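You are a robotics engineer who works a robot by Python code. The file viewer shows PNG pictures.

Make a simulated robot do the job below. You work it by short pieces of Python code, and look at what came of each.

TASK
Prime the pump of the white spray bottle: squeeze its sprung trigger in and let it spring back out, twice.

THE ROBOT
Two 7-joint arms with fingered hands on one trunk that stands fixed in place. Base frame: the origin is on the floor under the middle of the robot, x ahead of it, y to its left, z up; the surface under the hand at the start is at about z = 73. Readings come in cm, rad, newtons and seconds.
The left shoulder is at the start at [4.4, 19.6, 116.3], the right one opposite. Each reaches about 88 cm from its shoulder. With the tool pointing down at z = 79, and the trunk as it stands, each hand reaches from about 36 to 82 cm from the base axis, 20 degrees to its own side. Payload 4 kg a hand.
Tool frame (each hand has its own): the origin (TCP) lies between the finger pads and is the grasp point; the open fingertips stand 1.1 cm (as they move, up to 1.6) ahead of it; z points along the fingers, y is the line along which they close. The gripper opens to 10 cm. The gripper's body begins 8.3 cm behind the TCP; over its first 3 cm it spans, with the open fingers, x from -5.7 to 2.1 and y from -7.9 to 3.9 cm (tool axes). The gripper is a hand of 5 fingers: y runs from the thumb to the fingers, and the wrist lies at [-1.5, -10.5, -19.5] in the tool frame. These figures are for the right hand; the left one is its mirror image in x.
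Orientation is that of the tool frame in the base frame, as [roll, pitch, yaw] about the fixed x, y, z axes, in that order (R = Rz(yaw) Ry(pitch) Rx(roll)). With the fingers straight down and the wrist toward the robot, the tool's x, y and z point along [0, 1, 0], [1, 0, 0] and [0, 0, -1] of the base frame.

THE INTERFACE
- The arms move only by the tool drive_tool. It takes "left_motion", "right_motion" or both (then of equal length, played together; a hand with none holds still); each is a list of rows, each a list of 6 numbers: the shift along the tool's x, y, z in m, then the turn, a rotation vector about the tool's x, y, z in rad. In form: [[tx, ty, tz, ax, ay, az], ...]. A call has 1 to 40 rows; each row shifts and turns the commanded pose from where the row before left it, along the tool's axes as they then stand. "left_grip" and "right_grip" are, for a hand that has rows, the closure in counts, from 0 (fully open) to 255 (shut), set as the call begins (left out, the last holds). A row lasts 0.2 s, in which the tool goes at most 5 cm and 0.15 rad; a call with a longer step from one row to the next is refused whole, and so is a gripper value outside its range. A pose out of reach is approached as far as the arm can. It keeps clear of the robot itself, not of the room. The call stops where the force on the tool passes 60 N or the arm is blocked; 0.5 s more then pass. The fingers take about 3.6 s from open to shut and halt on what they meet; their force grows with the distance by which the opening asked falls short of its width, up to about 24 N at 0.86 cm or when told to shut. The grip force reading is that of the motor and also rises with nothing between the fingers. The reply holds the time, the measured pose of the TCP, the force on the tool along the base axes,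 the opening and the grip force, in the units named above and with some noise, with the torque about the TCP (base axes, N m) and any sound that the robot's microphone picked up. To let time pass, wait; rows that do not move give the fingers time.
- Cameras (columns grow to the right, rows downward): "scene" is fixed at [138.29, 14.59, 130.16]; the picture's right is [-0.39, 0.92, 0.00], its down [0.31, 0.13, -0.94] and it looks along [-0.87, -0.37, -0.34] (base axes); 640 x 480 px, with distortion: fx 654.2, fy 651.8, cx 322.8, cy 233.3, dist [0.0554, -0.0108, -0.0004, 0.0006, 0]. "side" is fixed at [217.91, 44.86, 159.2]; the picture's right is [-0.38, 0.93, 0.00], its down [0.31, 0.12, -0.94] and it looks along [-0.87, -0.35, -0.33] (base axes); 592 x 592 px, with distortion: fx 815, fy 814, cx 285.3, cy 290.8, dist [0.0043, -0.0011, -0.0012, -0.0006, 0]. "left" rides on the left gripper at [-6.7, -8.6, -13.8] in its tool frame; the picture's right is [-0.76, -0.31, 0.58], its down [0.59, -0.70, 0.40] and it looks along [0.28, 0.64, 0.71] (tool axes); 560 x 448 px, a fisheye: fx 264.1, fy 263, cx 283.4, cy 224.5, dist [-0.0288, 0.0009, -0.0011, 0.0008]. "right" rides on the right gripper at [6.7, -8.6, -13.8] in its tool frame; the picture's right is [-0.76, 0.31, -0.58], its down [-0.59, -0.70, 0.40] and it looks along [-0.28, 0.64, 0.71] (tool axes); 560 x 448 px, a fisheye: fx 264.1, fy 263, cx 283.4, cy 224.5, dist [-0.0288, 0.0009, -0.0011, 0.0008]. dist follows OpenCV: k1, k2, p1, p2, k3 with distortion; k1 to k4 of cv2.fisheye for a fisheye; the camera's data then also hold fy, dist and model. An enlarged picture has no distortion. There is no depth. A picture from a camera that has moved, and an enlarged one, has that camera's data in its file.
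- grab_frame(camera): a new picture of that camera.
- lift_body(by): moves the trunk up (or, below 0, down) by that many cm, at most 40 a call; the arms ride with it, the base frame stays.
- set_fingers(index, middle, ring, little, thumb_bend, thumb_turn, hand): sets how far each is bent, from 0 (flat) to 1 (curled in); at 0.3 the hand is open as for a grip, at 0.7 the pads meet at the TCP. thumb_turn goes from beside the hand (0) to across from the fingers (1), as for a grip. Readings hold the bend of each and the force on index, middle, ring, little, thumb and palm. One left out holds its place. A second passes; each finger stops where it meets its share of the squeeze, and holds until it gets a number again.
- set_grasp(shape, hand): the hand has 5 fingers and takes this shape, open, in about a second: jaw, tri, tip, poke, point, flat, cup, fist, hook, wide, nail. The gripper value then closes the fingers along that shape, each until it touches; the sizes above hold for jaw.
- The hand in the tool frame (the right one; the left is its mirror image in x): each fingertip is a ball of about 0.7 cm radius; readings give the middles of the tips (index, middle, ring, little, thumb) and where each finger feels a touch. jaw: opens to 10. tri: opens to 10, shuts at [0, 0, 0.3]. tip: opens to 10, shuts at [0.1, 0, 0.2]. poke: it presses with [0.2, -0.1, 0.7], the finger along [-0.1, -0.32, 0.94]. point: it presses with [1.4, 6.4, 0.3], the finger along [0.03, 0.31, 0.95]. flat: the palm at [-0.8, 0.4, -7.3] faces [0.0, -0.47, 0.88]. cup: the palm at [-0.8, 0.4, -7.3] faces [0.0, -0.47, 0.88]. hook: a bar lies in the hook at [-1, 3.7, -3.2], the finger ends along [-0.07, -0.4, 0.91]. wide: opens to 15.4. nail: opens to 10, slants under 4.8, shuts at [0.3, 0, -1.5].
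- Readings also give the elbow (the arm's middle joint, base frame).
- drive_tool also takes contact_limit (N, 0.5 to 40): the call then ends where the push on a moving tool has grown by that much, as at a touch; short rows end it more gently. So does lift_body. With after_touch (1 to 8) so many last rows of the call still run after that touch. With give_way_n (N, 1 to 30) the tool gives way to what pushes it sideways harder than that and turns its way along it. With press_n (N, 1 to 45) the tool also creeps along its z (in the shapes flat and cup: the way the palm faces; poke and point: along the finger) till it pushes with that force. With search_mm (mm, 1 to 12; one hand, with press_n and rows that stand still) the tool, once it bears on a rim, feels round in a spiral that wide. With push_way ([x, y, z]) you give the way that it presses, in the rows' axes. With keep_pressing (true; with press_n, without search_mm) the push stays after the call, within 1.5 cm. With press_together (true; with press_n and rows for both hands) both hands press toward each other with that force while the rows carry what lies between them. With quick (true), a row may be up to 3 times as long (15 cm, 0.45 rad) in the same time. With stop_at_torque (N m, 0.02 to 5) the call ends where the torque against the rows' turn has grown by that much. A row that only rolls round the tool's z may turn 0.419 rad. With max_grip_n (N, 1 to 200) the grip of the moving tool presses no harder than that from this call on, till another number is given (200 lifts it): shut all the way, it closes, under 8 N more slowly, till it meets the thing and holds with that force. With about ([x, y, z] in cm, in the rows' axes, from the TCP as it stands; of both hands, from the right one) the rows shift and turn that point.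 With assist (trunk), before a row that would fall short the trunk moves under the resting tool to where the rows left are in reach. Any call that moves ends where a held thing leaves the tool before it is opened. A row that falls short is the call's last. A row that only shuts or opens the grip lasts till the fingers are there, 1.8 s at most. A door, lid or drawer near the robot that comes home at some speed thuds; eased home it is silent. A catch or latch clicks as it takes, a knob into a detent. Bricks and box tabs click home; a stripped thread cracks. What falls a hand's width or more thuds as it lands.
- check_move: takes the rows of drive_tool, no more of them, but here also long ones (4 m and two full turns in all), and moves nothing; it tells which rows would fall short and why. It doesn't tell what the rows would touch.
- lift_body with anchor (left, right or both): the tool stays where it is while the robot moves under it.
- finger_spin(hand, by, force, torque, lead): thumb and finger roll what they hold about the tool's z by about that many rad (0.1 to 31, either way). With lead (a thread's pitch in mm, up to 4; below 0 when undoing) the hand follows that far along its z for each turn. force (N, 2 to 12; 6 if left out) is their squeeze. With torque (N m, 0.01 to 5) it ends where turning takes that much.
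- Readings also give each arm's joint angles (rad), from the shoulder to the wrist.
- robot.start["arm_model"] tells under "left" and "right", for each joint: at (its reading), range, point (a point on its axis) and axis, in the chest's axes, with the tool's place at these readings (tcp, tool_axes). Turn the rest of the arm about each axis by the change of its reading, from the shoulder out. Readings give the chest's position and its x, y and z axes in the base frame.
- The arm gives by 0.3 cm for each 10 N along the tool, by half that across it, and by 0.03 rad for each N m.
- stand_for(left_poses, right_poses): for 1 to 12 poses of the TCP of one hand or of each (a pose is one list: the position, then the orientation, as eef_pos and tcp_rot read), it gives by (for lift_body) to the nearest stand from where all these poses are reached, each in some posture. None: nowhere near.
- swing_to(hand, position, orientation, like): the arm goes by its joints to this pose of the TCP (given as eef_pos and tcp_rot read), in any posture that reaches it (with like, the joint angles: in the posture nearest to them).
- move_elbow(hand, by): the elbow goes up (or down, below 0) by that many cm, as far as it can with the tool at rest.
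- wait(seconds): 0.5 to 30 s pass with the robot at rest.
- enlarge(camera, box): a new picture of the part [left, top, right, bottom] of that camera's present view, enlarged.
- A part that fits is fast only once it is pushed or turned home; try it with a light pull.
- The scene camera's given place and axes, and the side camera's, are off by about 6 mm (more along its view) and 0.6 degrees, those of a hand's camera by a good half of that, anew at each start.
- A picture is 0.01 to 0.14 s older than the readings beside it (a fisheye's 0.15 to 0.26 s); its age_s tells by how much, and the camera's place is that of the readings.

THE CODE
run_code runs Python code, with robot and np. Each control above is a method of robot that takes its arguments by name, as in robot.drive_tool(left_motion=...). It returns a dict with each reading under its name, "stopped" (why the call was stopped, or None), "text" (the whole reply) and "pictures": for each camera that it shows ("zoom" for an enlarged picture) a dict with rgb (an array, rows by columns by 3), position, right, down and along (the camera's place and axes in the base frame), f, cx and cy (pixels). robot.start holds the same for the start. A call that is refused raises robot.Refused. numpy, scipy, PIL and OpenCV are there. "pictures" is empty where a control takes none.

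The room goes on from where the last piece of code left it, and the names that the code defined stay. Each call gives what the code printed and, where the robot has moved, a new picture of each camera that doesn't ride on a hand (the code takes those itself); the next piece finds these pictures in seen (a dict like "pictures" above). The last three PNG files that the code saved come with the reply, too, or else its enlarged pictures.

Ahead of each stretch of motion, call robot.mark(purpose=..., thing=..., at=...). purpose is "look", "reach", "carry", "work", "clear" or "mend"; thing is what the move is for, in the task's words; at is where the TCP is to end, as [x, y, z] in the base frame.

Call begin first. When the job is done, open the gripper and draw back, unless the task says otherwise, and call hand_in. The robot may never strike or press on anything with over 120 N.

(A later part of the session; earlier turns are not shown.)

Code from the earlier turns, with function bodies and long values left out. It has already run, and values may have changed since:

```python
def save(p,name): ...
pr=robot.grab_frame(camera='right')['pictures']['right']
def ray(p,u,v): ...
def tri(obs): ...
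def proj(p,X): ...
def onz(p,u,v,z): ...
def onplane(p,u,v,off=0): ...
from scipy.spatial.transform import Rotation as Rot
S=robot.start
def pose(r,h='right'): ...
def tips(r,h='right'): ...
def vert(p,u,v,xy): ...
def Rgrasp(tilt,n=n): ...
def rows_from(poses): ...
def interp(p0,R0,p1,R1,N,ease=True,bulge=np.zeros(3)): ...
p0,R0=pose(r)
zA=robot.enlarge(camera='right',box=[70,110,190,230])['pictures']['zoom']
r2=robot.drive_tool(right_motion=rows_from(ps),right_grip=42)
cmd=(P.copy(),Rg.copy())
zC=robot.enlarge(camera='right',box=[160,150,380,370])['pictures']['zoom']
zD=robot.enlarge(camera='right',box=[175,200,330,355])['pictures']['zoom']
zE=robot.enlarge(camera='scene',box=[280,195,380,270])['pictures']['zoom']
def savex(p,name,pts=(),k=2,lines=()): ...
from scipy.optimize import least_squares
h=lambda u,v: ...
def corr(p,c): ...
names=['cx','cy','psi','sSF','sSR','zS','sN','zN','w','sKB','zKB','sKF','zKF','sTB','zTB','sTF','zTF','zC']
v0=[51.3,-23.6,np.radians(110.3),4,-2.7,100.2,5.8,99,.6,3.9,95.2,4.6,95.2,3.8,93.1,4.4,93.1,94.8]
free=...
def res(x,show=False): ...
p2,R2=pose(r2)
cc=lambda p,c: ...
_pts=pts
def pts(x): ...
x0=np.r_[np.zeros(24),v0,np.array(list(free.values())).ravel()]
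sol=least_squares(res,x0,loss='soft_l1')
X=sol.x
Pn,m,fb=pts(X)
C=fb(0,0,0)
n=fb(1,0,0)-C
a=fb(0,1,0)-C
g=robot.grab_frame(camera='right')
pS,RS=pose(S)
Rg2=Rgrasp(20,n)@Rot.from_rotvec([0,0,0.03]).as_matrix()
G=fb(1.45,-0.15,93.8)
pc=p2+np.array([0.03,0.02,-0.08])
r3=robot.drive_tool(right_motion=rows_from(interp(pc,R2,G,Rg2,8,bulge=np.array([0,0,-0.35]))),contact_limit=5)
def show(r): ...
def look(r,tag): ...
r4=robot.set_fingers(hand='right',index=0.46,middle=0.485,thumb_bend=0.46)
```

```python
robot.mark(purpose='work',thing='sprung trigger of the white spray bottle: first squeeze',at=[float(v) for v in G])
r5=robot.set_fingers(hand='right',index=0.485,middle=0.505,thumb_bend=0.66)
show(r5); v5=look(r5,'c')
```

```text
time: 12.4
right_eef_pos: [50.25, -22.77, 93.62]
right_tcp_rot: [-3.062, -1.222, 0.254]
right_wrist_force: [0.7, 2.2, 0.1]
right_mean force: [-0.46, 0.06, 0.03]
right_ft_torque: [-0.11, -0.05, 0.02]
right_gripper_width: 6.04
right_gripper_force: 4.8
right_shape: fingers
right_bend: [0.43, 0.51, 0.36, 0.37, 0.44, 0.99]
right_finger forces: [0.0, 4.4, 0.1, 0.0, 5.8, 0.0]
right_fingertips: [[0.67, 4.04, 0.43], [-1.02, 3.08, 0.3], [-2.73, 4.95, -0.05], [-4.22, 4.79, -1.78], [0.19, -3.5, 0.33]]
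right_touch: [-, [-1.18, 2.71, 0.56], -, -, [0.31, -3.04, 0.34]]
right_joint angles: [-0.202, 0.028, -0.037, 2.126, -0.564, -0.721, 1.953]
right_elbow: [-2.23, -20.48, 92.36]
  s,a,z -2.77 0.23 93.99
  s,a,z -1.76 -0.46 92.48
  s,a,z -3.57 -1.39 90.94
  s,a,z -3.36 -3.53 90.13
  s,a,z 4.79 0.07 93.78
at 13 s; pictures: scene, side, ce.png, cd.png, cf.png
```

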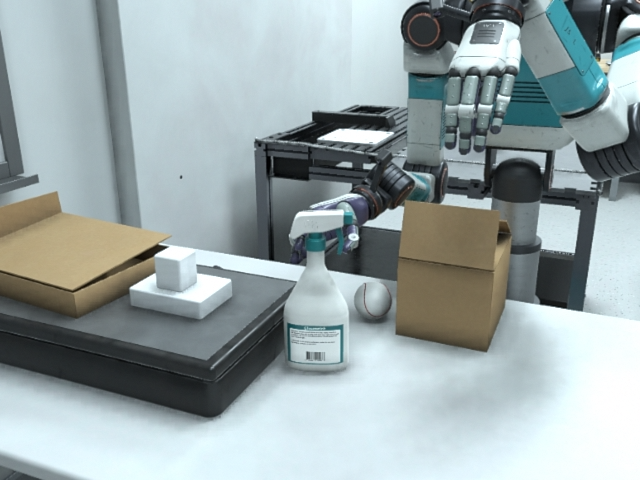

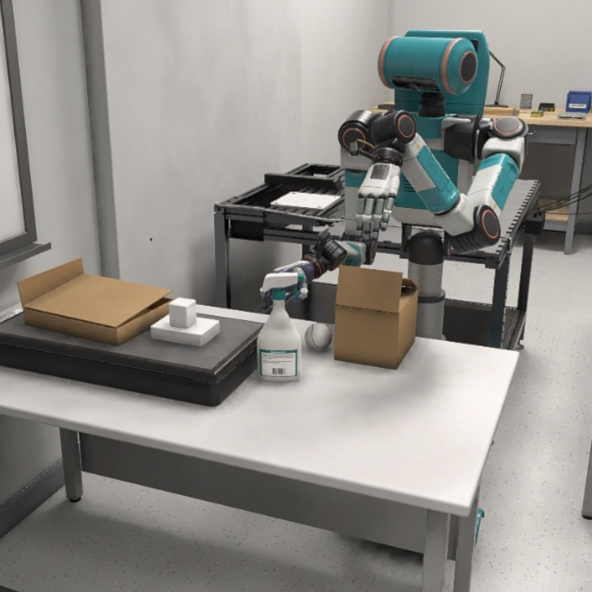

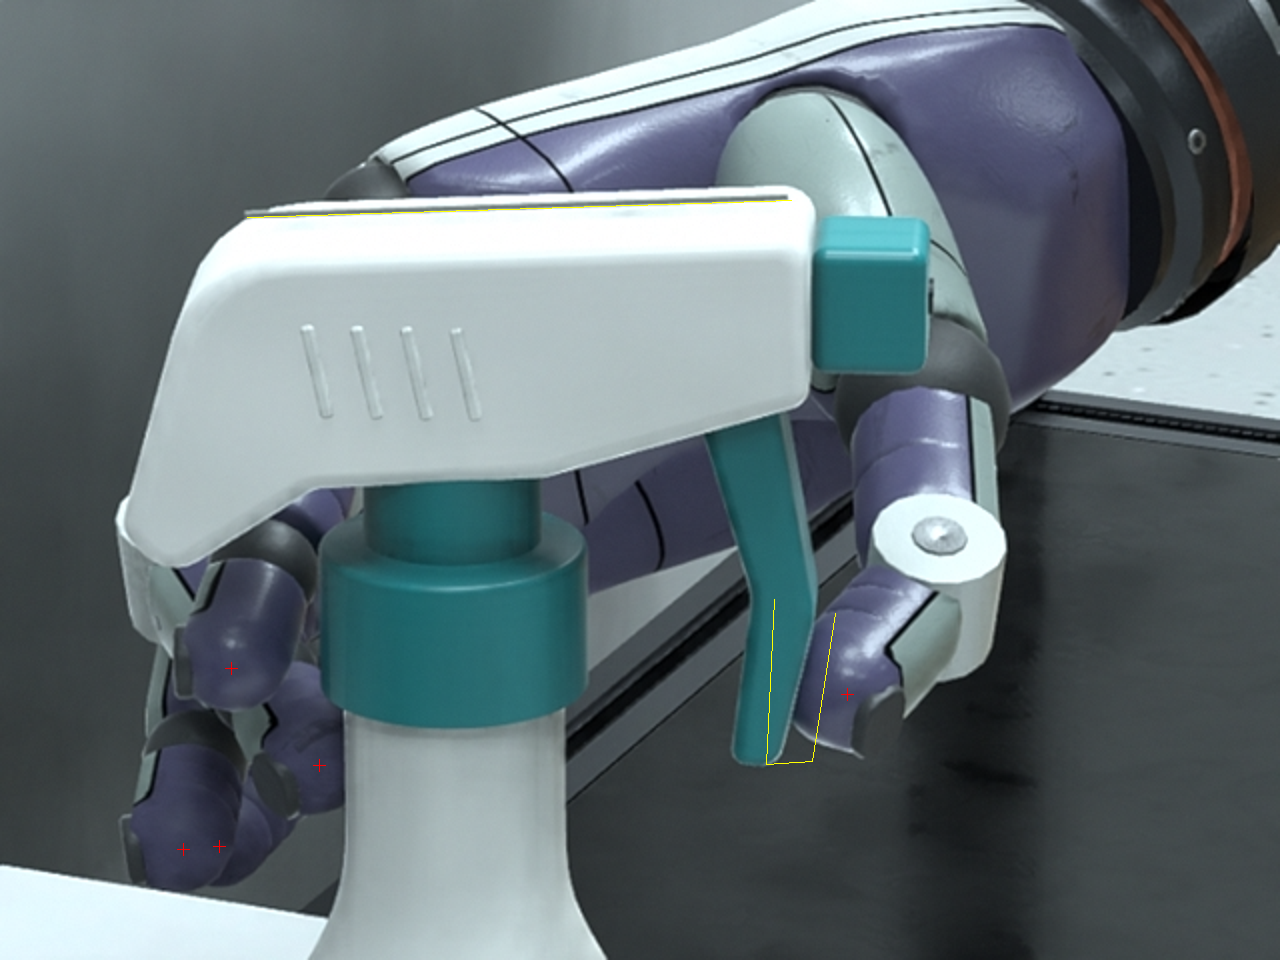

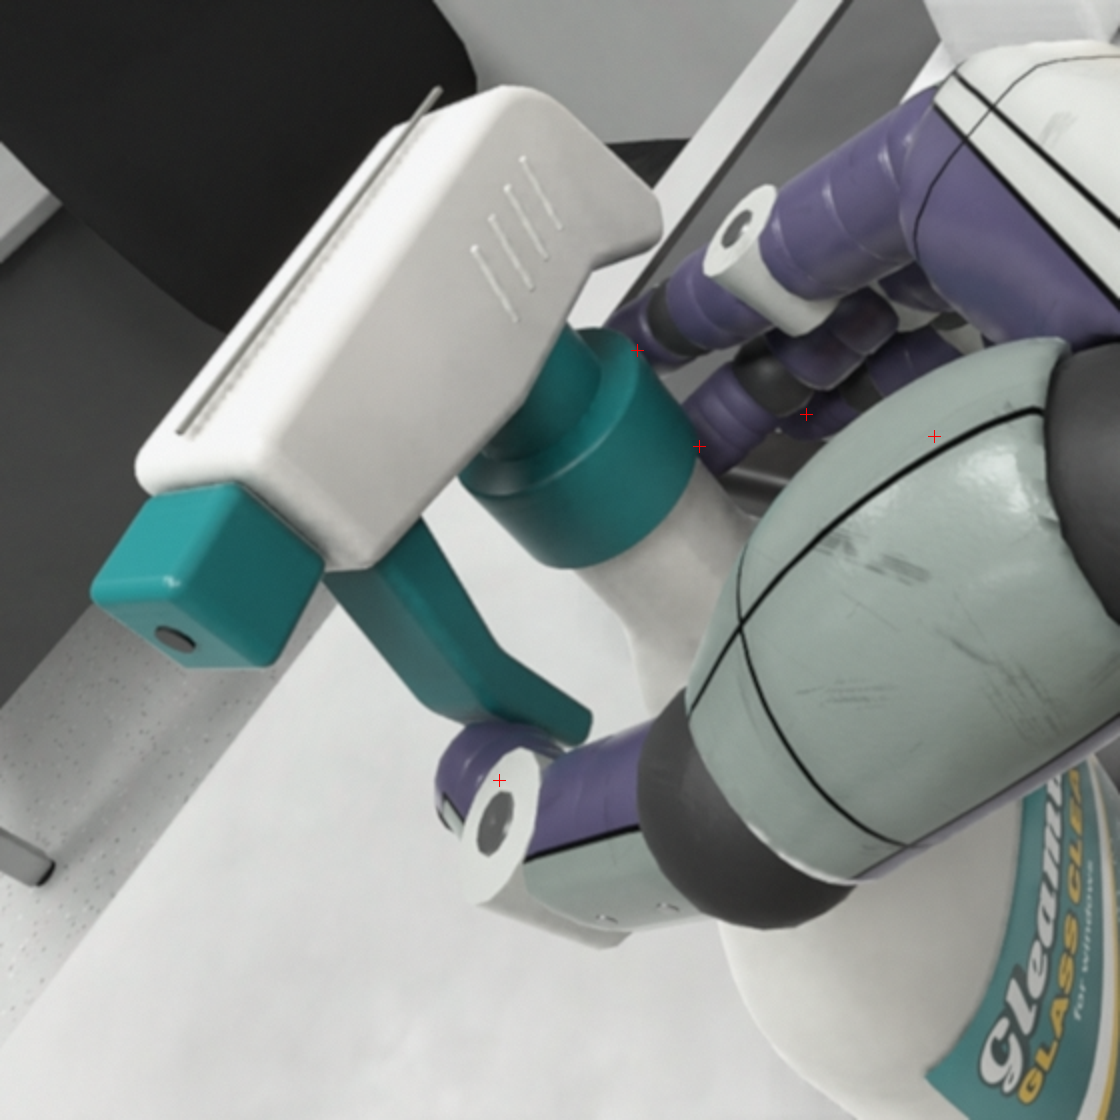

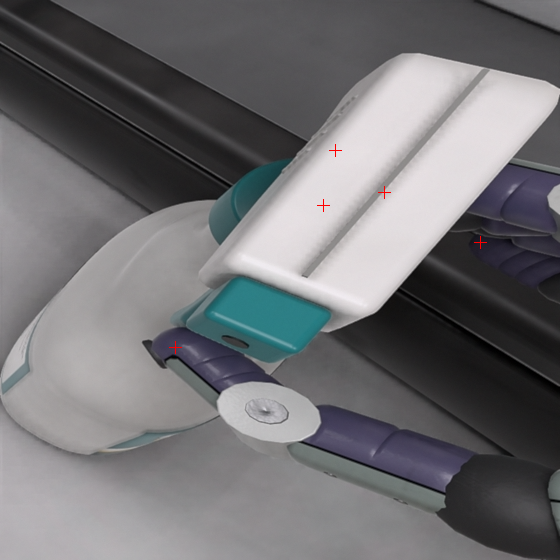

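```python
r6=robot.wait(seconds=0.5); show(r6); print(r5['stopped'],r6['stopped']); print([k for k in r5 if k not in S])
```

```text
time: 13.0
right_eef_pos: [50.21, -22.72, 93.65]
right_tcp_rot: [-3.063, -1.22, 0.256]
right_wrist_force: [1.0, 0.0, 0.2]
right_mean force: [-0.22, 0.47, 0.39]
right_ft_torque: [-0.1, -0.01, -0.01]
right_gripper_width: 6.08
right_gripper_force: 5.2
right_shape: fingers
right_bend: [0.43, 0.51, 0.36, 0.37, 0.44, 0.99]
right_finger forces: [0.0, 5.0, 0.1, 0.0, 5.7, 0.2]
right_fingertips: [[0.67, 4.04, 0.43], [-1.02, 3.08, 0.3], [-2.73, 4.95, -0.05], [-4.22, 4.79, -1.78], [0.11, -3.6, 0.42]]
right_touch: [-, [-1.1, 2.74, 0.6], -, -, [0.25, -2.97, 0.26]]
right_joint angles: [-0.202, 0.03, -0.038, 2.126, -0.56, -0.723, 1.95]
right_elbow: [-2.23, -20.48, 92.36]
  s,a,z -2.71 0.21 94.02
  s,a,z -1.7 -0.48 92.51
  s,a,z -3.51 -1.42 90.97
  s,a,z -3.31 -3.55 90.17
  s,a,z 4.95 0.1 93.71
None None
['left_mean force', 'right_mean force', 'right_touch']
at 13 s; pictures: scene, side
```

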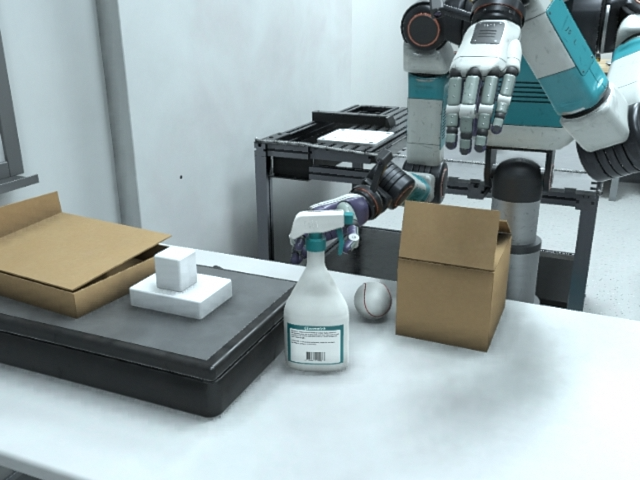

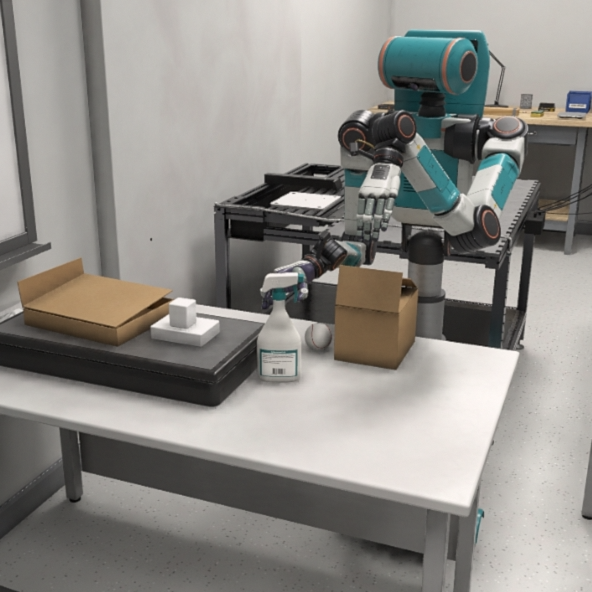

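```python
r7=robot.set_fingers(hand='right',index=0.58,middle=0.6,thumb_bend=0.72)
show(r7); v7=look(r7,'d')
```

```text
time: 14.1
right_eef_pos: [50.26, -22.79, 93.9]
right_tcp_rot: [-3.072, -1.221, 0.264]
right_wrist_force: [-0.2, -1.3, 0.4]
right_mean force: [-0.33, -0.76, 0.36]
right_ft_torque: [-0.13, 0.02, -0.02]
right_gripper_width: 5.17
right_gripper_force: 7.5
right_shape: fingers
right_bend: [0.51, 0.51, 0.36, 0.37, 0.45, 1.0]
right_finger forces: [5.1, 4.0, 0.0, 0.1, 6.8, 0.1]
right_fingertips: [[0.72, 2.97, 0.34], [-1.11, 2.84, 0.52], [-2.73, 4.95, -0.05], [-4.22, 4.79, -1.78], [-0.05, -3.61, 0.42]]
right_touch: [[0.68, 2.62, 0.47], [-1.15, 2.41, 0.67], -, -, [0.21, -3.14, 0.36]]
right_joint angles: [-0.199, 0.028, -0.037, 2.126, -0.562, -0.724, 1.95]
right_elbow: [-1.87, -20.4, 92.31]
  s,a,z -1.72 0.18 94.39
  s,a,z -1.54 -0.28 92.61
  s,a,z -3.6 -1.39 91.23
  s,a,z -3.4 -3.52 90.43
  s,a,z 4.88 0.07 93.8
at 14 s; pictures: scene, side, de.png, dd.png, df.png
```

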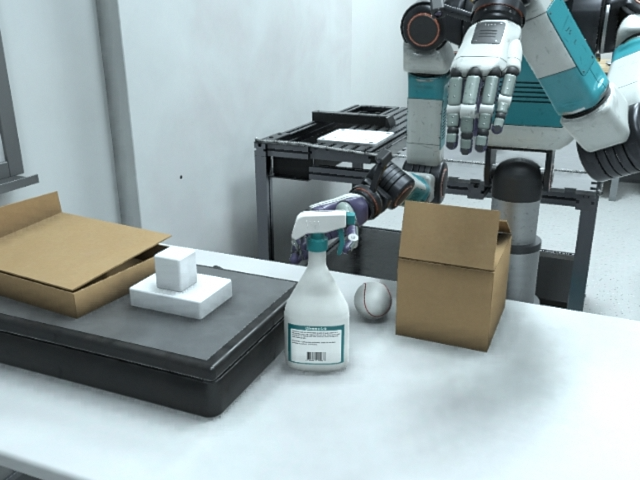

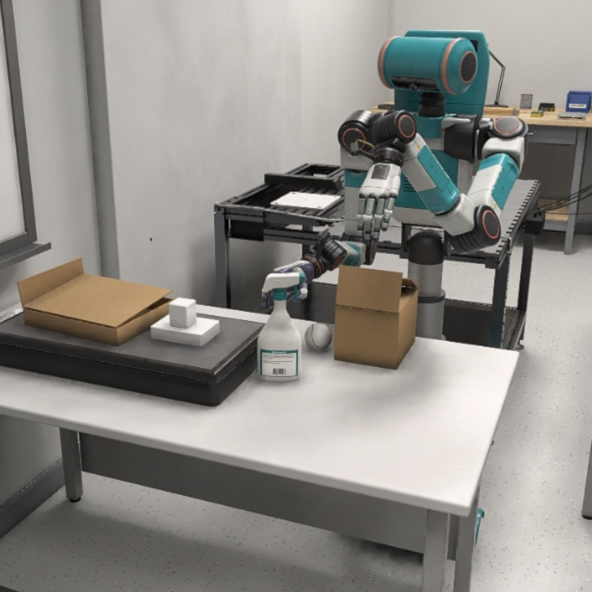

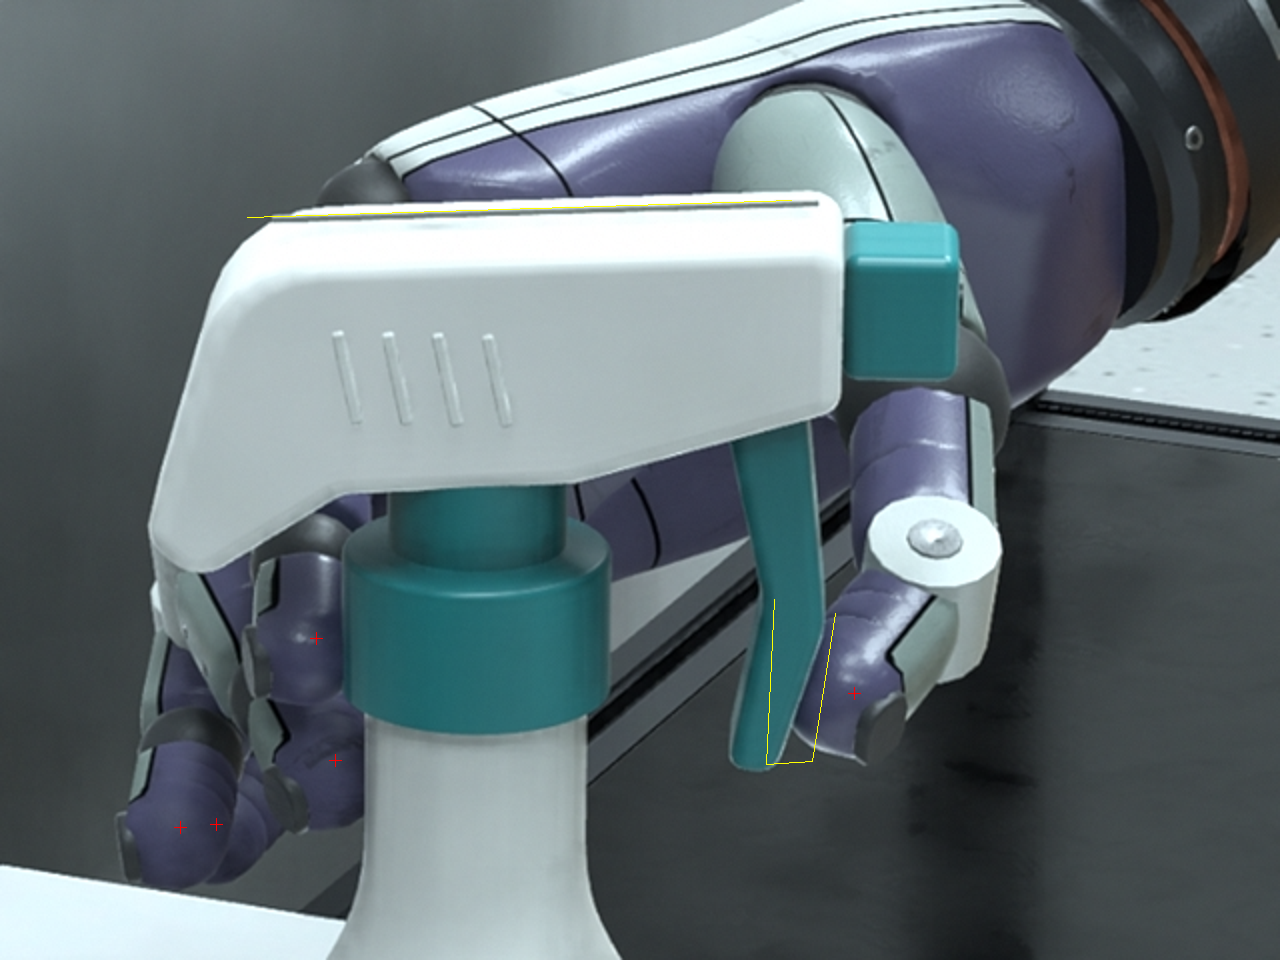

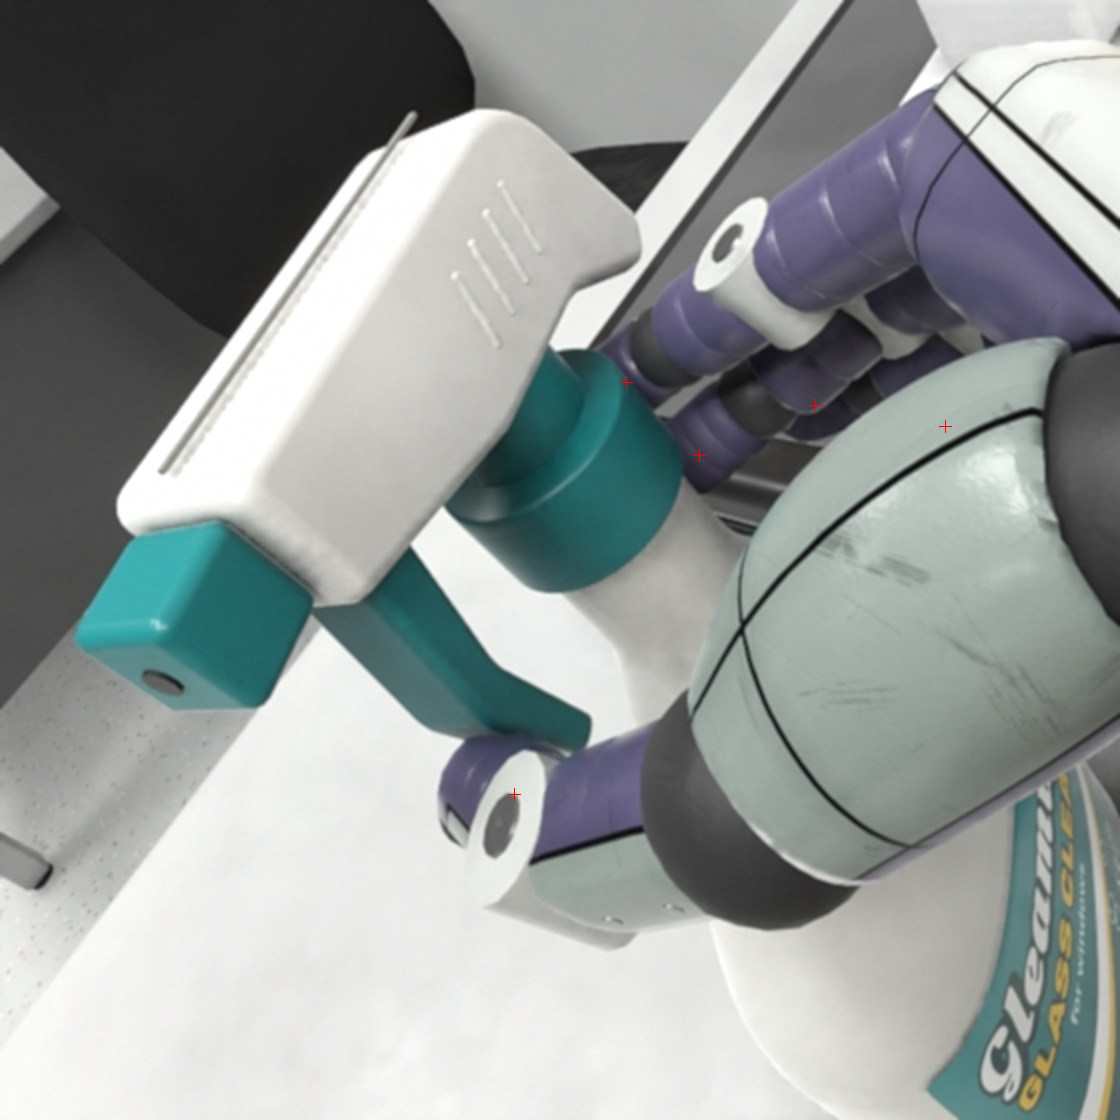

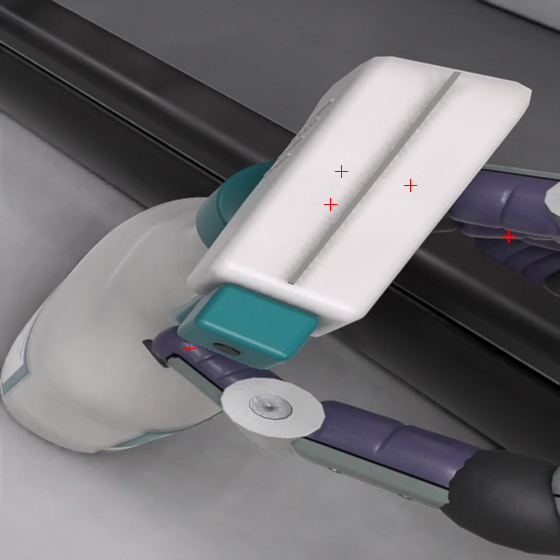

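```python
G2=G-0.8*n
robot.mark(purpose='work',thing='sprung trigger of the white spray bottle: first squeeze',at=[float(v) for v in G2])
Z=[0,0,0,0,0,0]
r8=robot.drive_tool(right_motion=[[0,0.0014,0,0,0,0]]*5+[Z]*3,right_grip=180)
show(r8); v8=look(r8,'e')
```

```text
time: 16.9
right_eef_pos: [50.56, -23.27, 93.7]
right_tcp_rot: [-3.083, -1.219, 0.276]
right_wrist_force: [0.7, -0.2, -0.5]
right_mean force: [0.19, -0.04, -0.01]
right_ft_torque: [-0.24, 0.0, -0.01]
right_gripper_width: 3.11
right_gripper_force: 11.0
right_shape: jaw
right_bend: [0.55, 0.56, 0.62, 0.63, 0.56, 1.0]
right_finger forces: [6.7, 10.6, 0.8, 0.0, 16.1, 0.0]
right_fingertips: [[0.56, 2.55, 0.41], [-1.19, 2.33, 0.54], [-2.83, 1.73, -0.02], [-4.31, 1.68, -1.16], [-0.08, -3.09, 0.32]]
right_touch: [[0.56, 2.11, 0.4], [-1.19, 1.89, 0.78], [-2.64, 1.47, 0.3], -, [0.11, -2.69, 0.06]]
right_joint angles: [-0.183, 0.178, -0.12, 2.117, -0.609, -0.803, 2.129]
right_elbow: [-1.3, -25.23, 92.82]
right joints allow a turn about the tool's z of: [2.269, -3.665]
heard: click
  s,a,z -1.85 0.32 94.03
  s,a,z -1.59 -0.16 92.35
  s,a,z -0.95 -1.24 91.02
  s,a,z -0.86 -2.82 90.02
  s,a,z 3.81 0.08 93.58
at 17 s; pictures: scene, side, ee.png, ed.png, ef.png
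```

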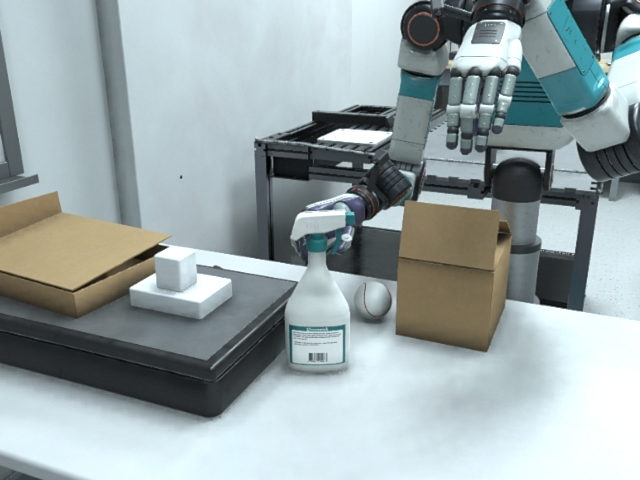

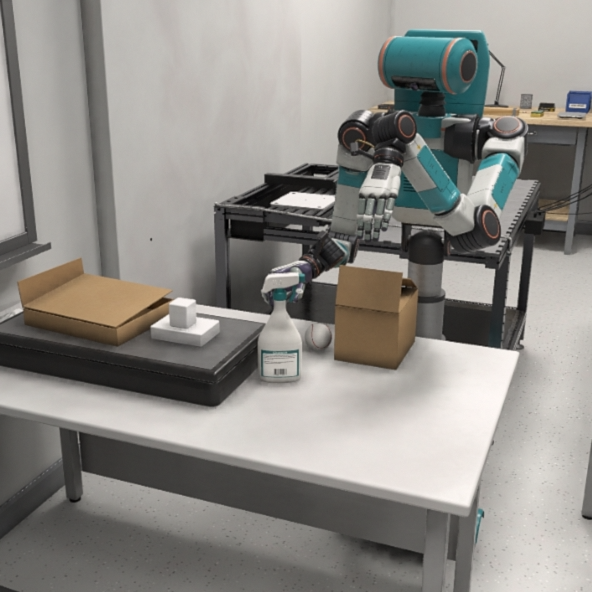

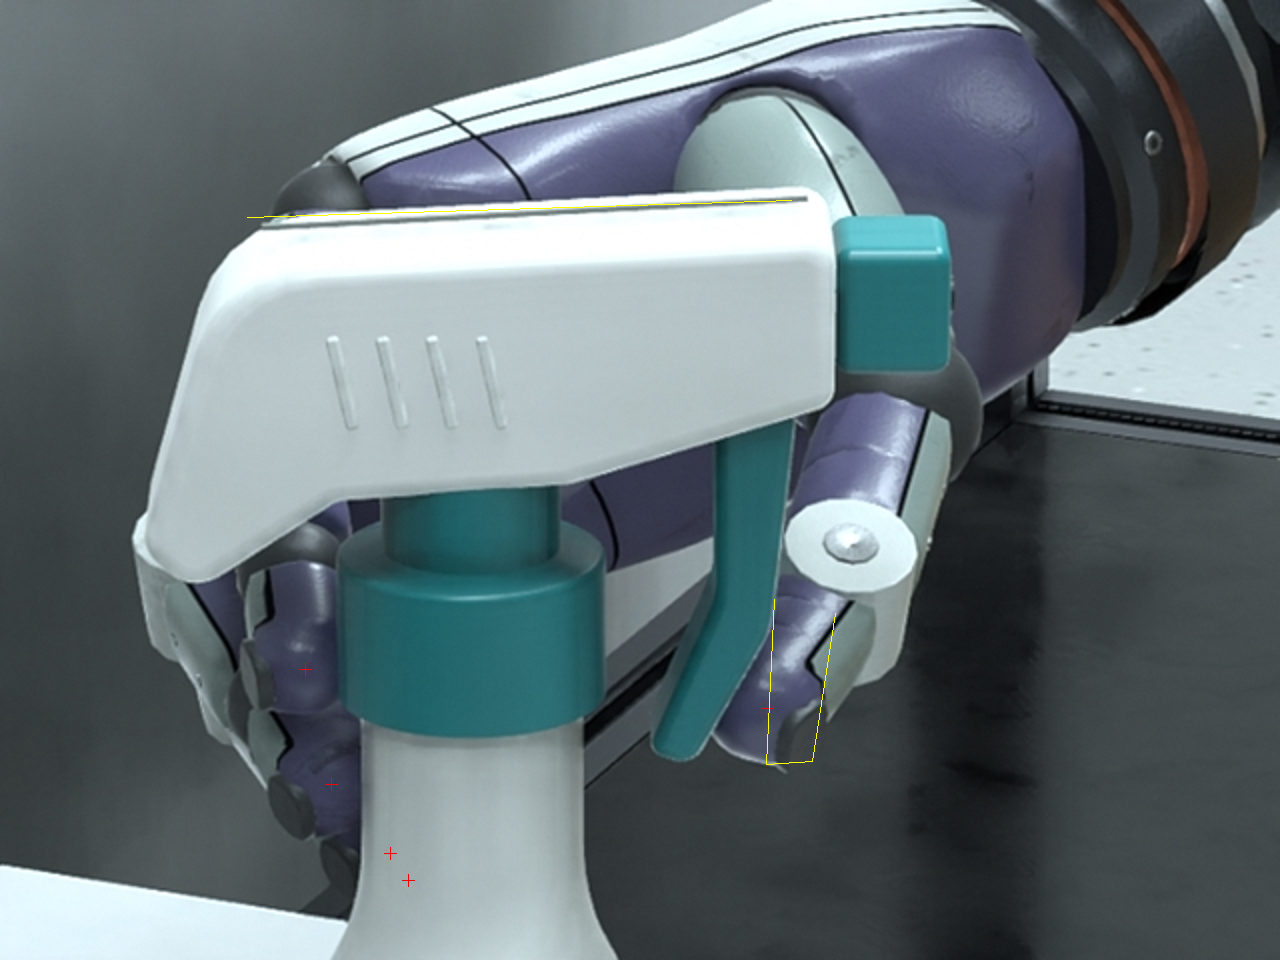

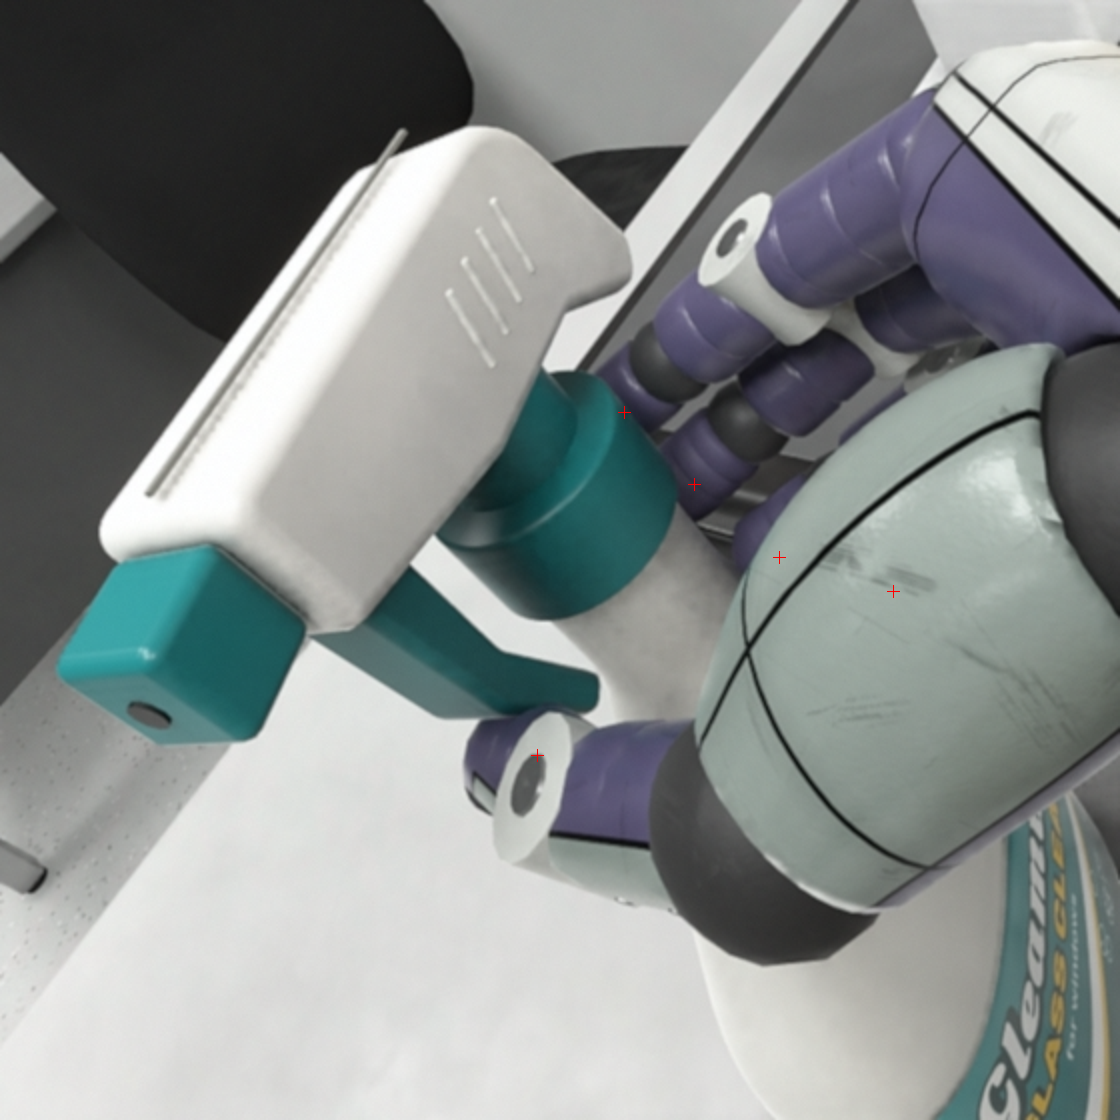

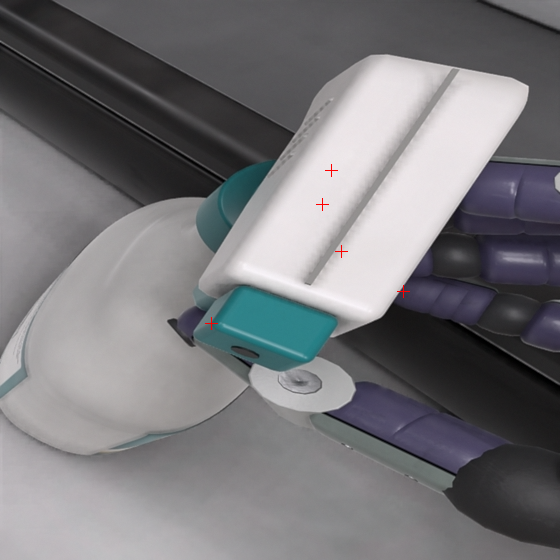

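```python
r9=robot.drive_tool(right_motion=[Z]*2,right_grip=194)
show(r9); v9=look(r9,'f')
```

```text
time: 17.8
right_eef_pos: [50.53, -23.27, 93.69]
right_tcp_rot: [-3.083, -1.219, 0.276]
right_wrist_force: [-1.0, 0.2, 0.1]
right_mean force: [0.23, -0.35, -0.1]
right_ft_torque: [-0.31, 0.0, -0.06]
right_gripper_width: 2.8
right_gripper_force: 17.4
right_shape: jaw
right_bend: [0.56, 0.56, 0.62, 0.65, 0.57, 1.0]
right_finger forces: [9.2, 13.6, 1.2, 0.0, 21.4, 0.0]
right_fingertips: [[0.63, 2.5, 0.4], [-1.19, 2.28, 0.66], [-2.83, 1.66, -0.03], [-4.3, 1.4, -1.07], [-0.08, -3.09, 0.32]]
right_touch: [[0.72, 2.05, 0.35], [-1.17, 1.93, 0.93], [-2.58, 1.4, 0.5], -, [0.09, -2.66, 0.28]]
right_joint angles: [-0.183, 0.18, -0.12, 2.117, -0.609, -0.803, 2.129]
right_elbow: [-1.11, -25.52, 92.71]
right joints allow a turn about the tool's z of: [2.269, -3.665]
  s,a,z -1.79 0.31 94.09
  s,a,z -1.53 -0.07 92.3
  s,a,z -0.87 -1.28 91.01
  s,a,z -0.57 -2.75 89.99
  s,a,z 3.82 0.05 93.57
at 18 s; pictures: scene, side, fe.png, fd.png, ff.png
```

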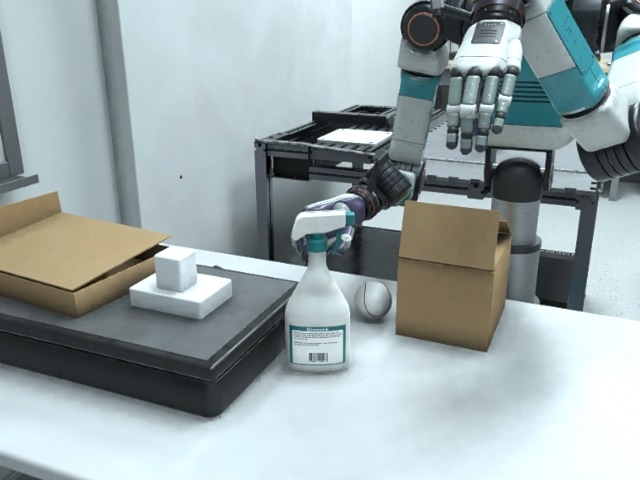

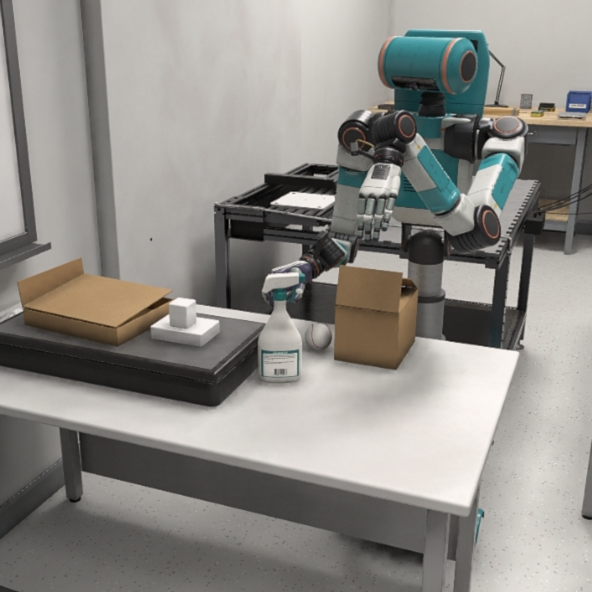

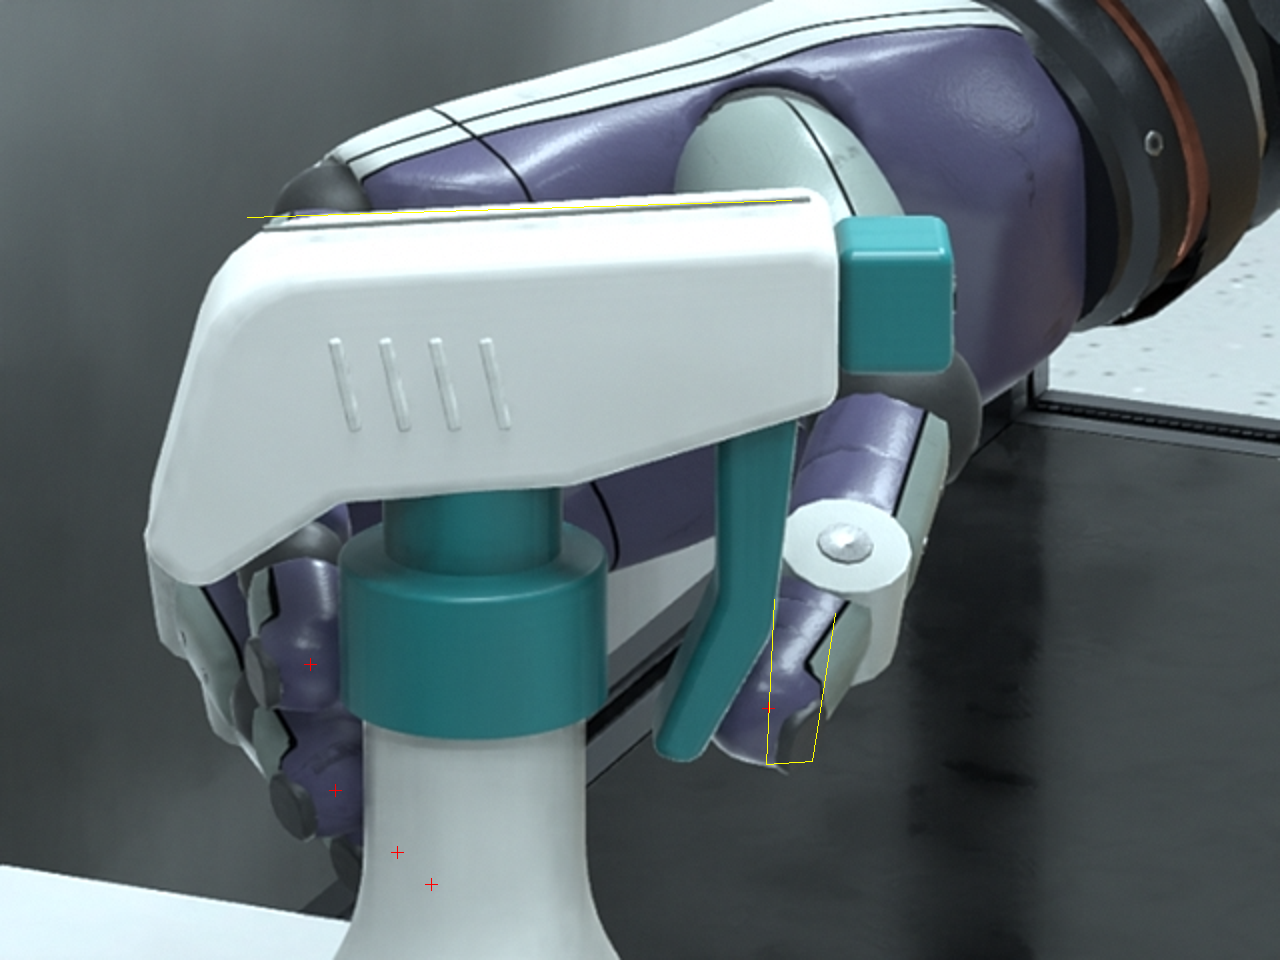

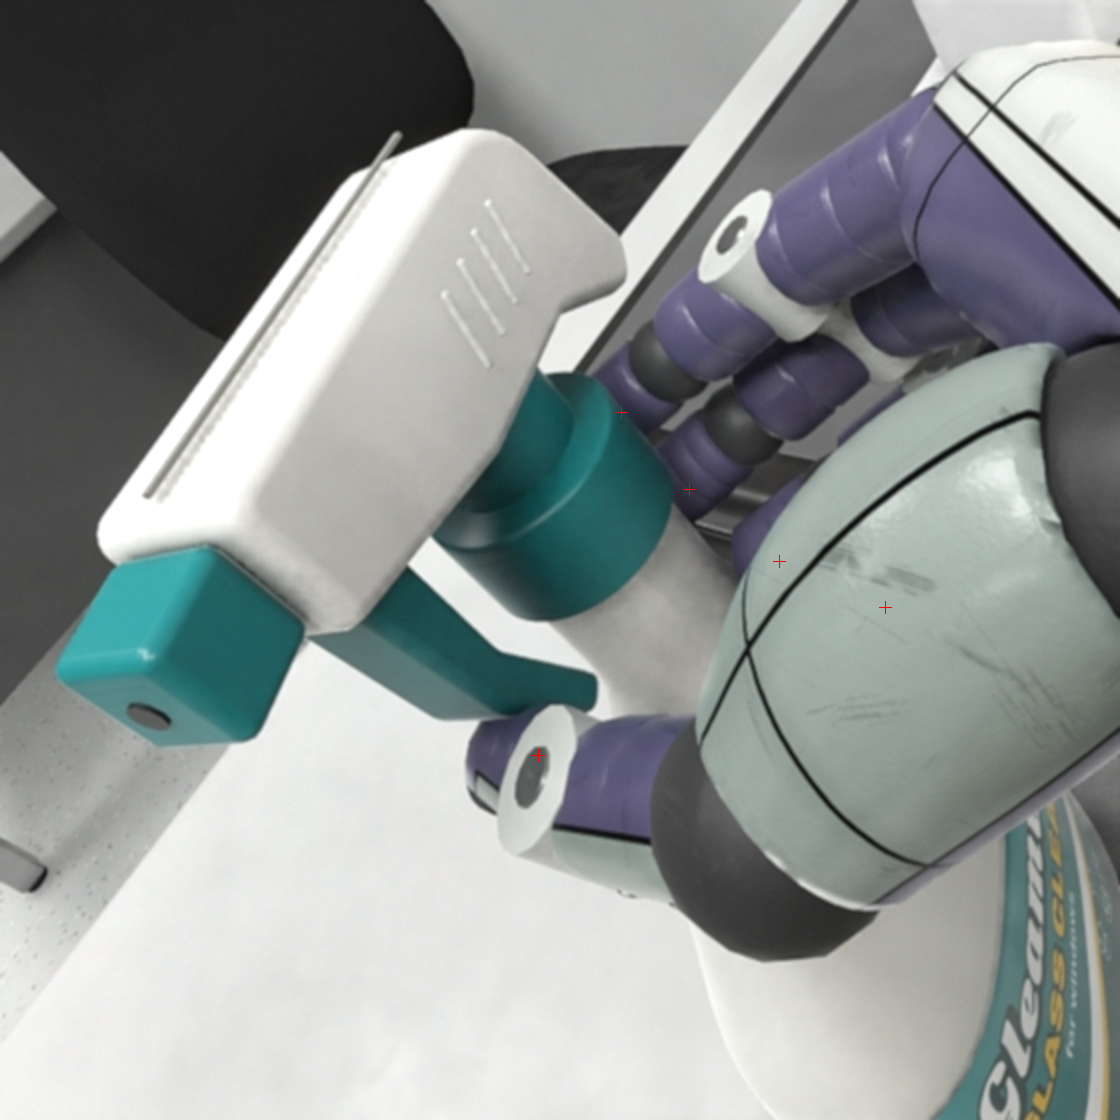

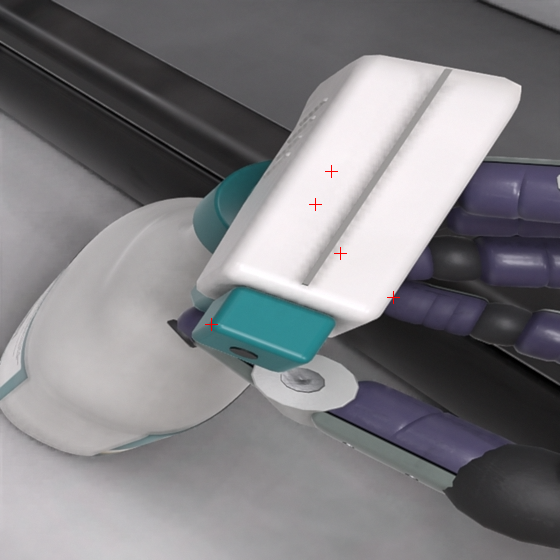

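```python
robot.mark(purpose='work',thing='sprung trigger of the white spray bottle: let it spring back out',at=[float(v) for v in G])
r10=robot.drive_tool(right_motion=[[0,-d,0,0,0,0] for d in (0.0006,0.0013,0.0014,0.0014,0.0014,0.0013,0.0008)],right_grip=80)
show(r10); v10=look(r10,'g')
```

```text
time: 20.5
right_eef_pos: [50.19, -22.36, 93.8]
right_tcp_rot: [-3.062, -1.219, 0.257]
right_wrist_force: [0.5, 0.6, 0.1]
right_ft_torque: [0.03, -0.01, 0.0]
right_gripper_width: 6.97
right_gripper_force: 0.1
right_shape: jaw
right_bend: [0.42, 0.42, 0.43, 0.43, 0.42, 0.99]
right_finger forces: [0.0, 0.0, 0.1, 0.0, 0.0, 0.0]
right_fingertips: [[0.59, 4.07, 0.43], [-1.06, 4.13, 0.35], [-2.76, 4.15, -0.02], [-4.3, 4.19, -1.55], [-0.04, -4.34, 0.32]]
right_joint angles: [-0.182, 0.216, -0.169, 2.126, -0.639, -0.843, 2.196]
right_elbow: [-1.24, -26.64, 92.74]
right joints allow a turn about the tool's z of: [2.269, -3.665]
  s,a,z -2.39 0.29 94.09
  s,a,z -2.4 -0.35 92.57
  s,a,z -2.37 -1.28 91.1
  s,a,z -2.36 -3.25 90.18
  s,a,z 6.04 0.06 93.77
at 21 s; pictures: scene, side, ge.png, gd.png, gf.png
```

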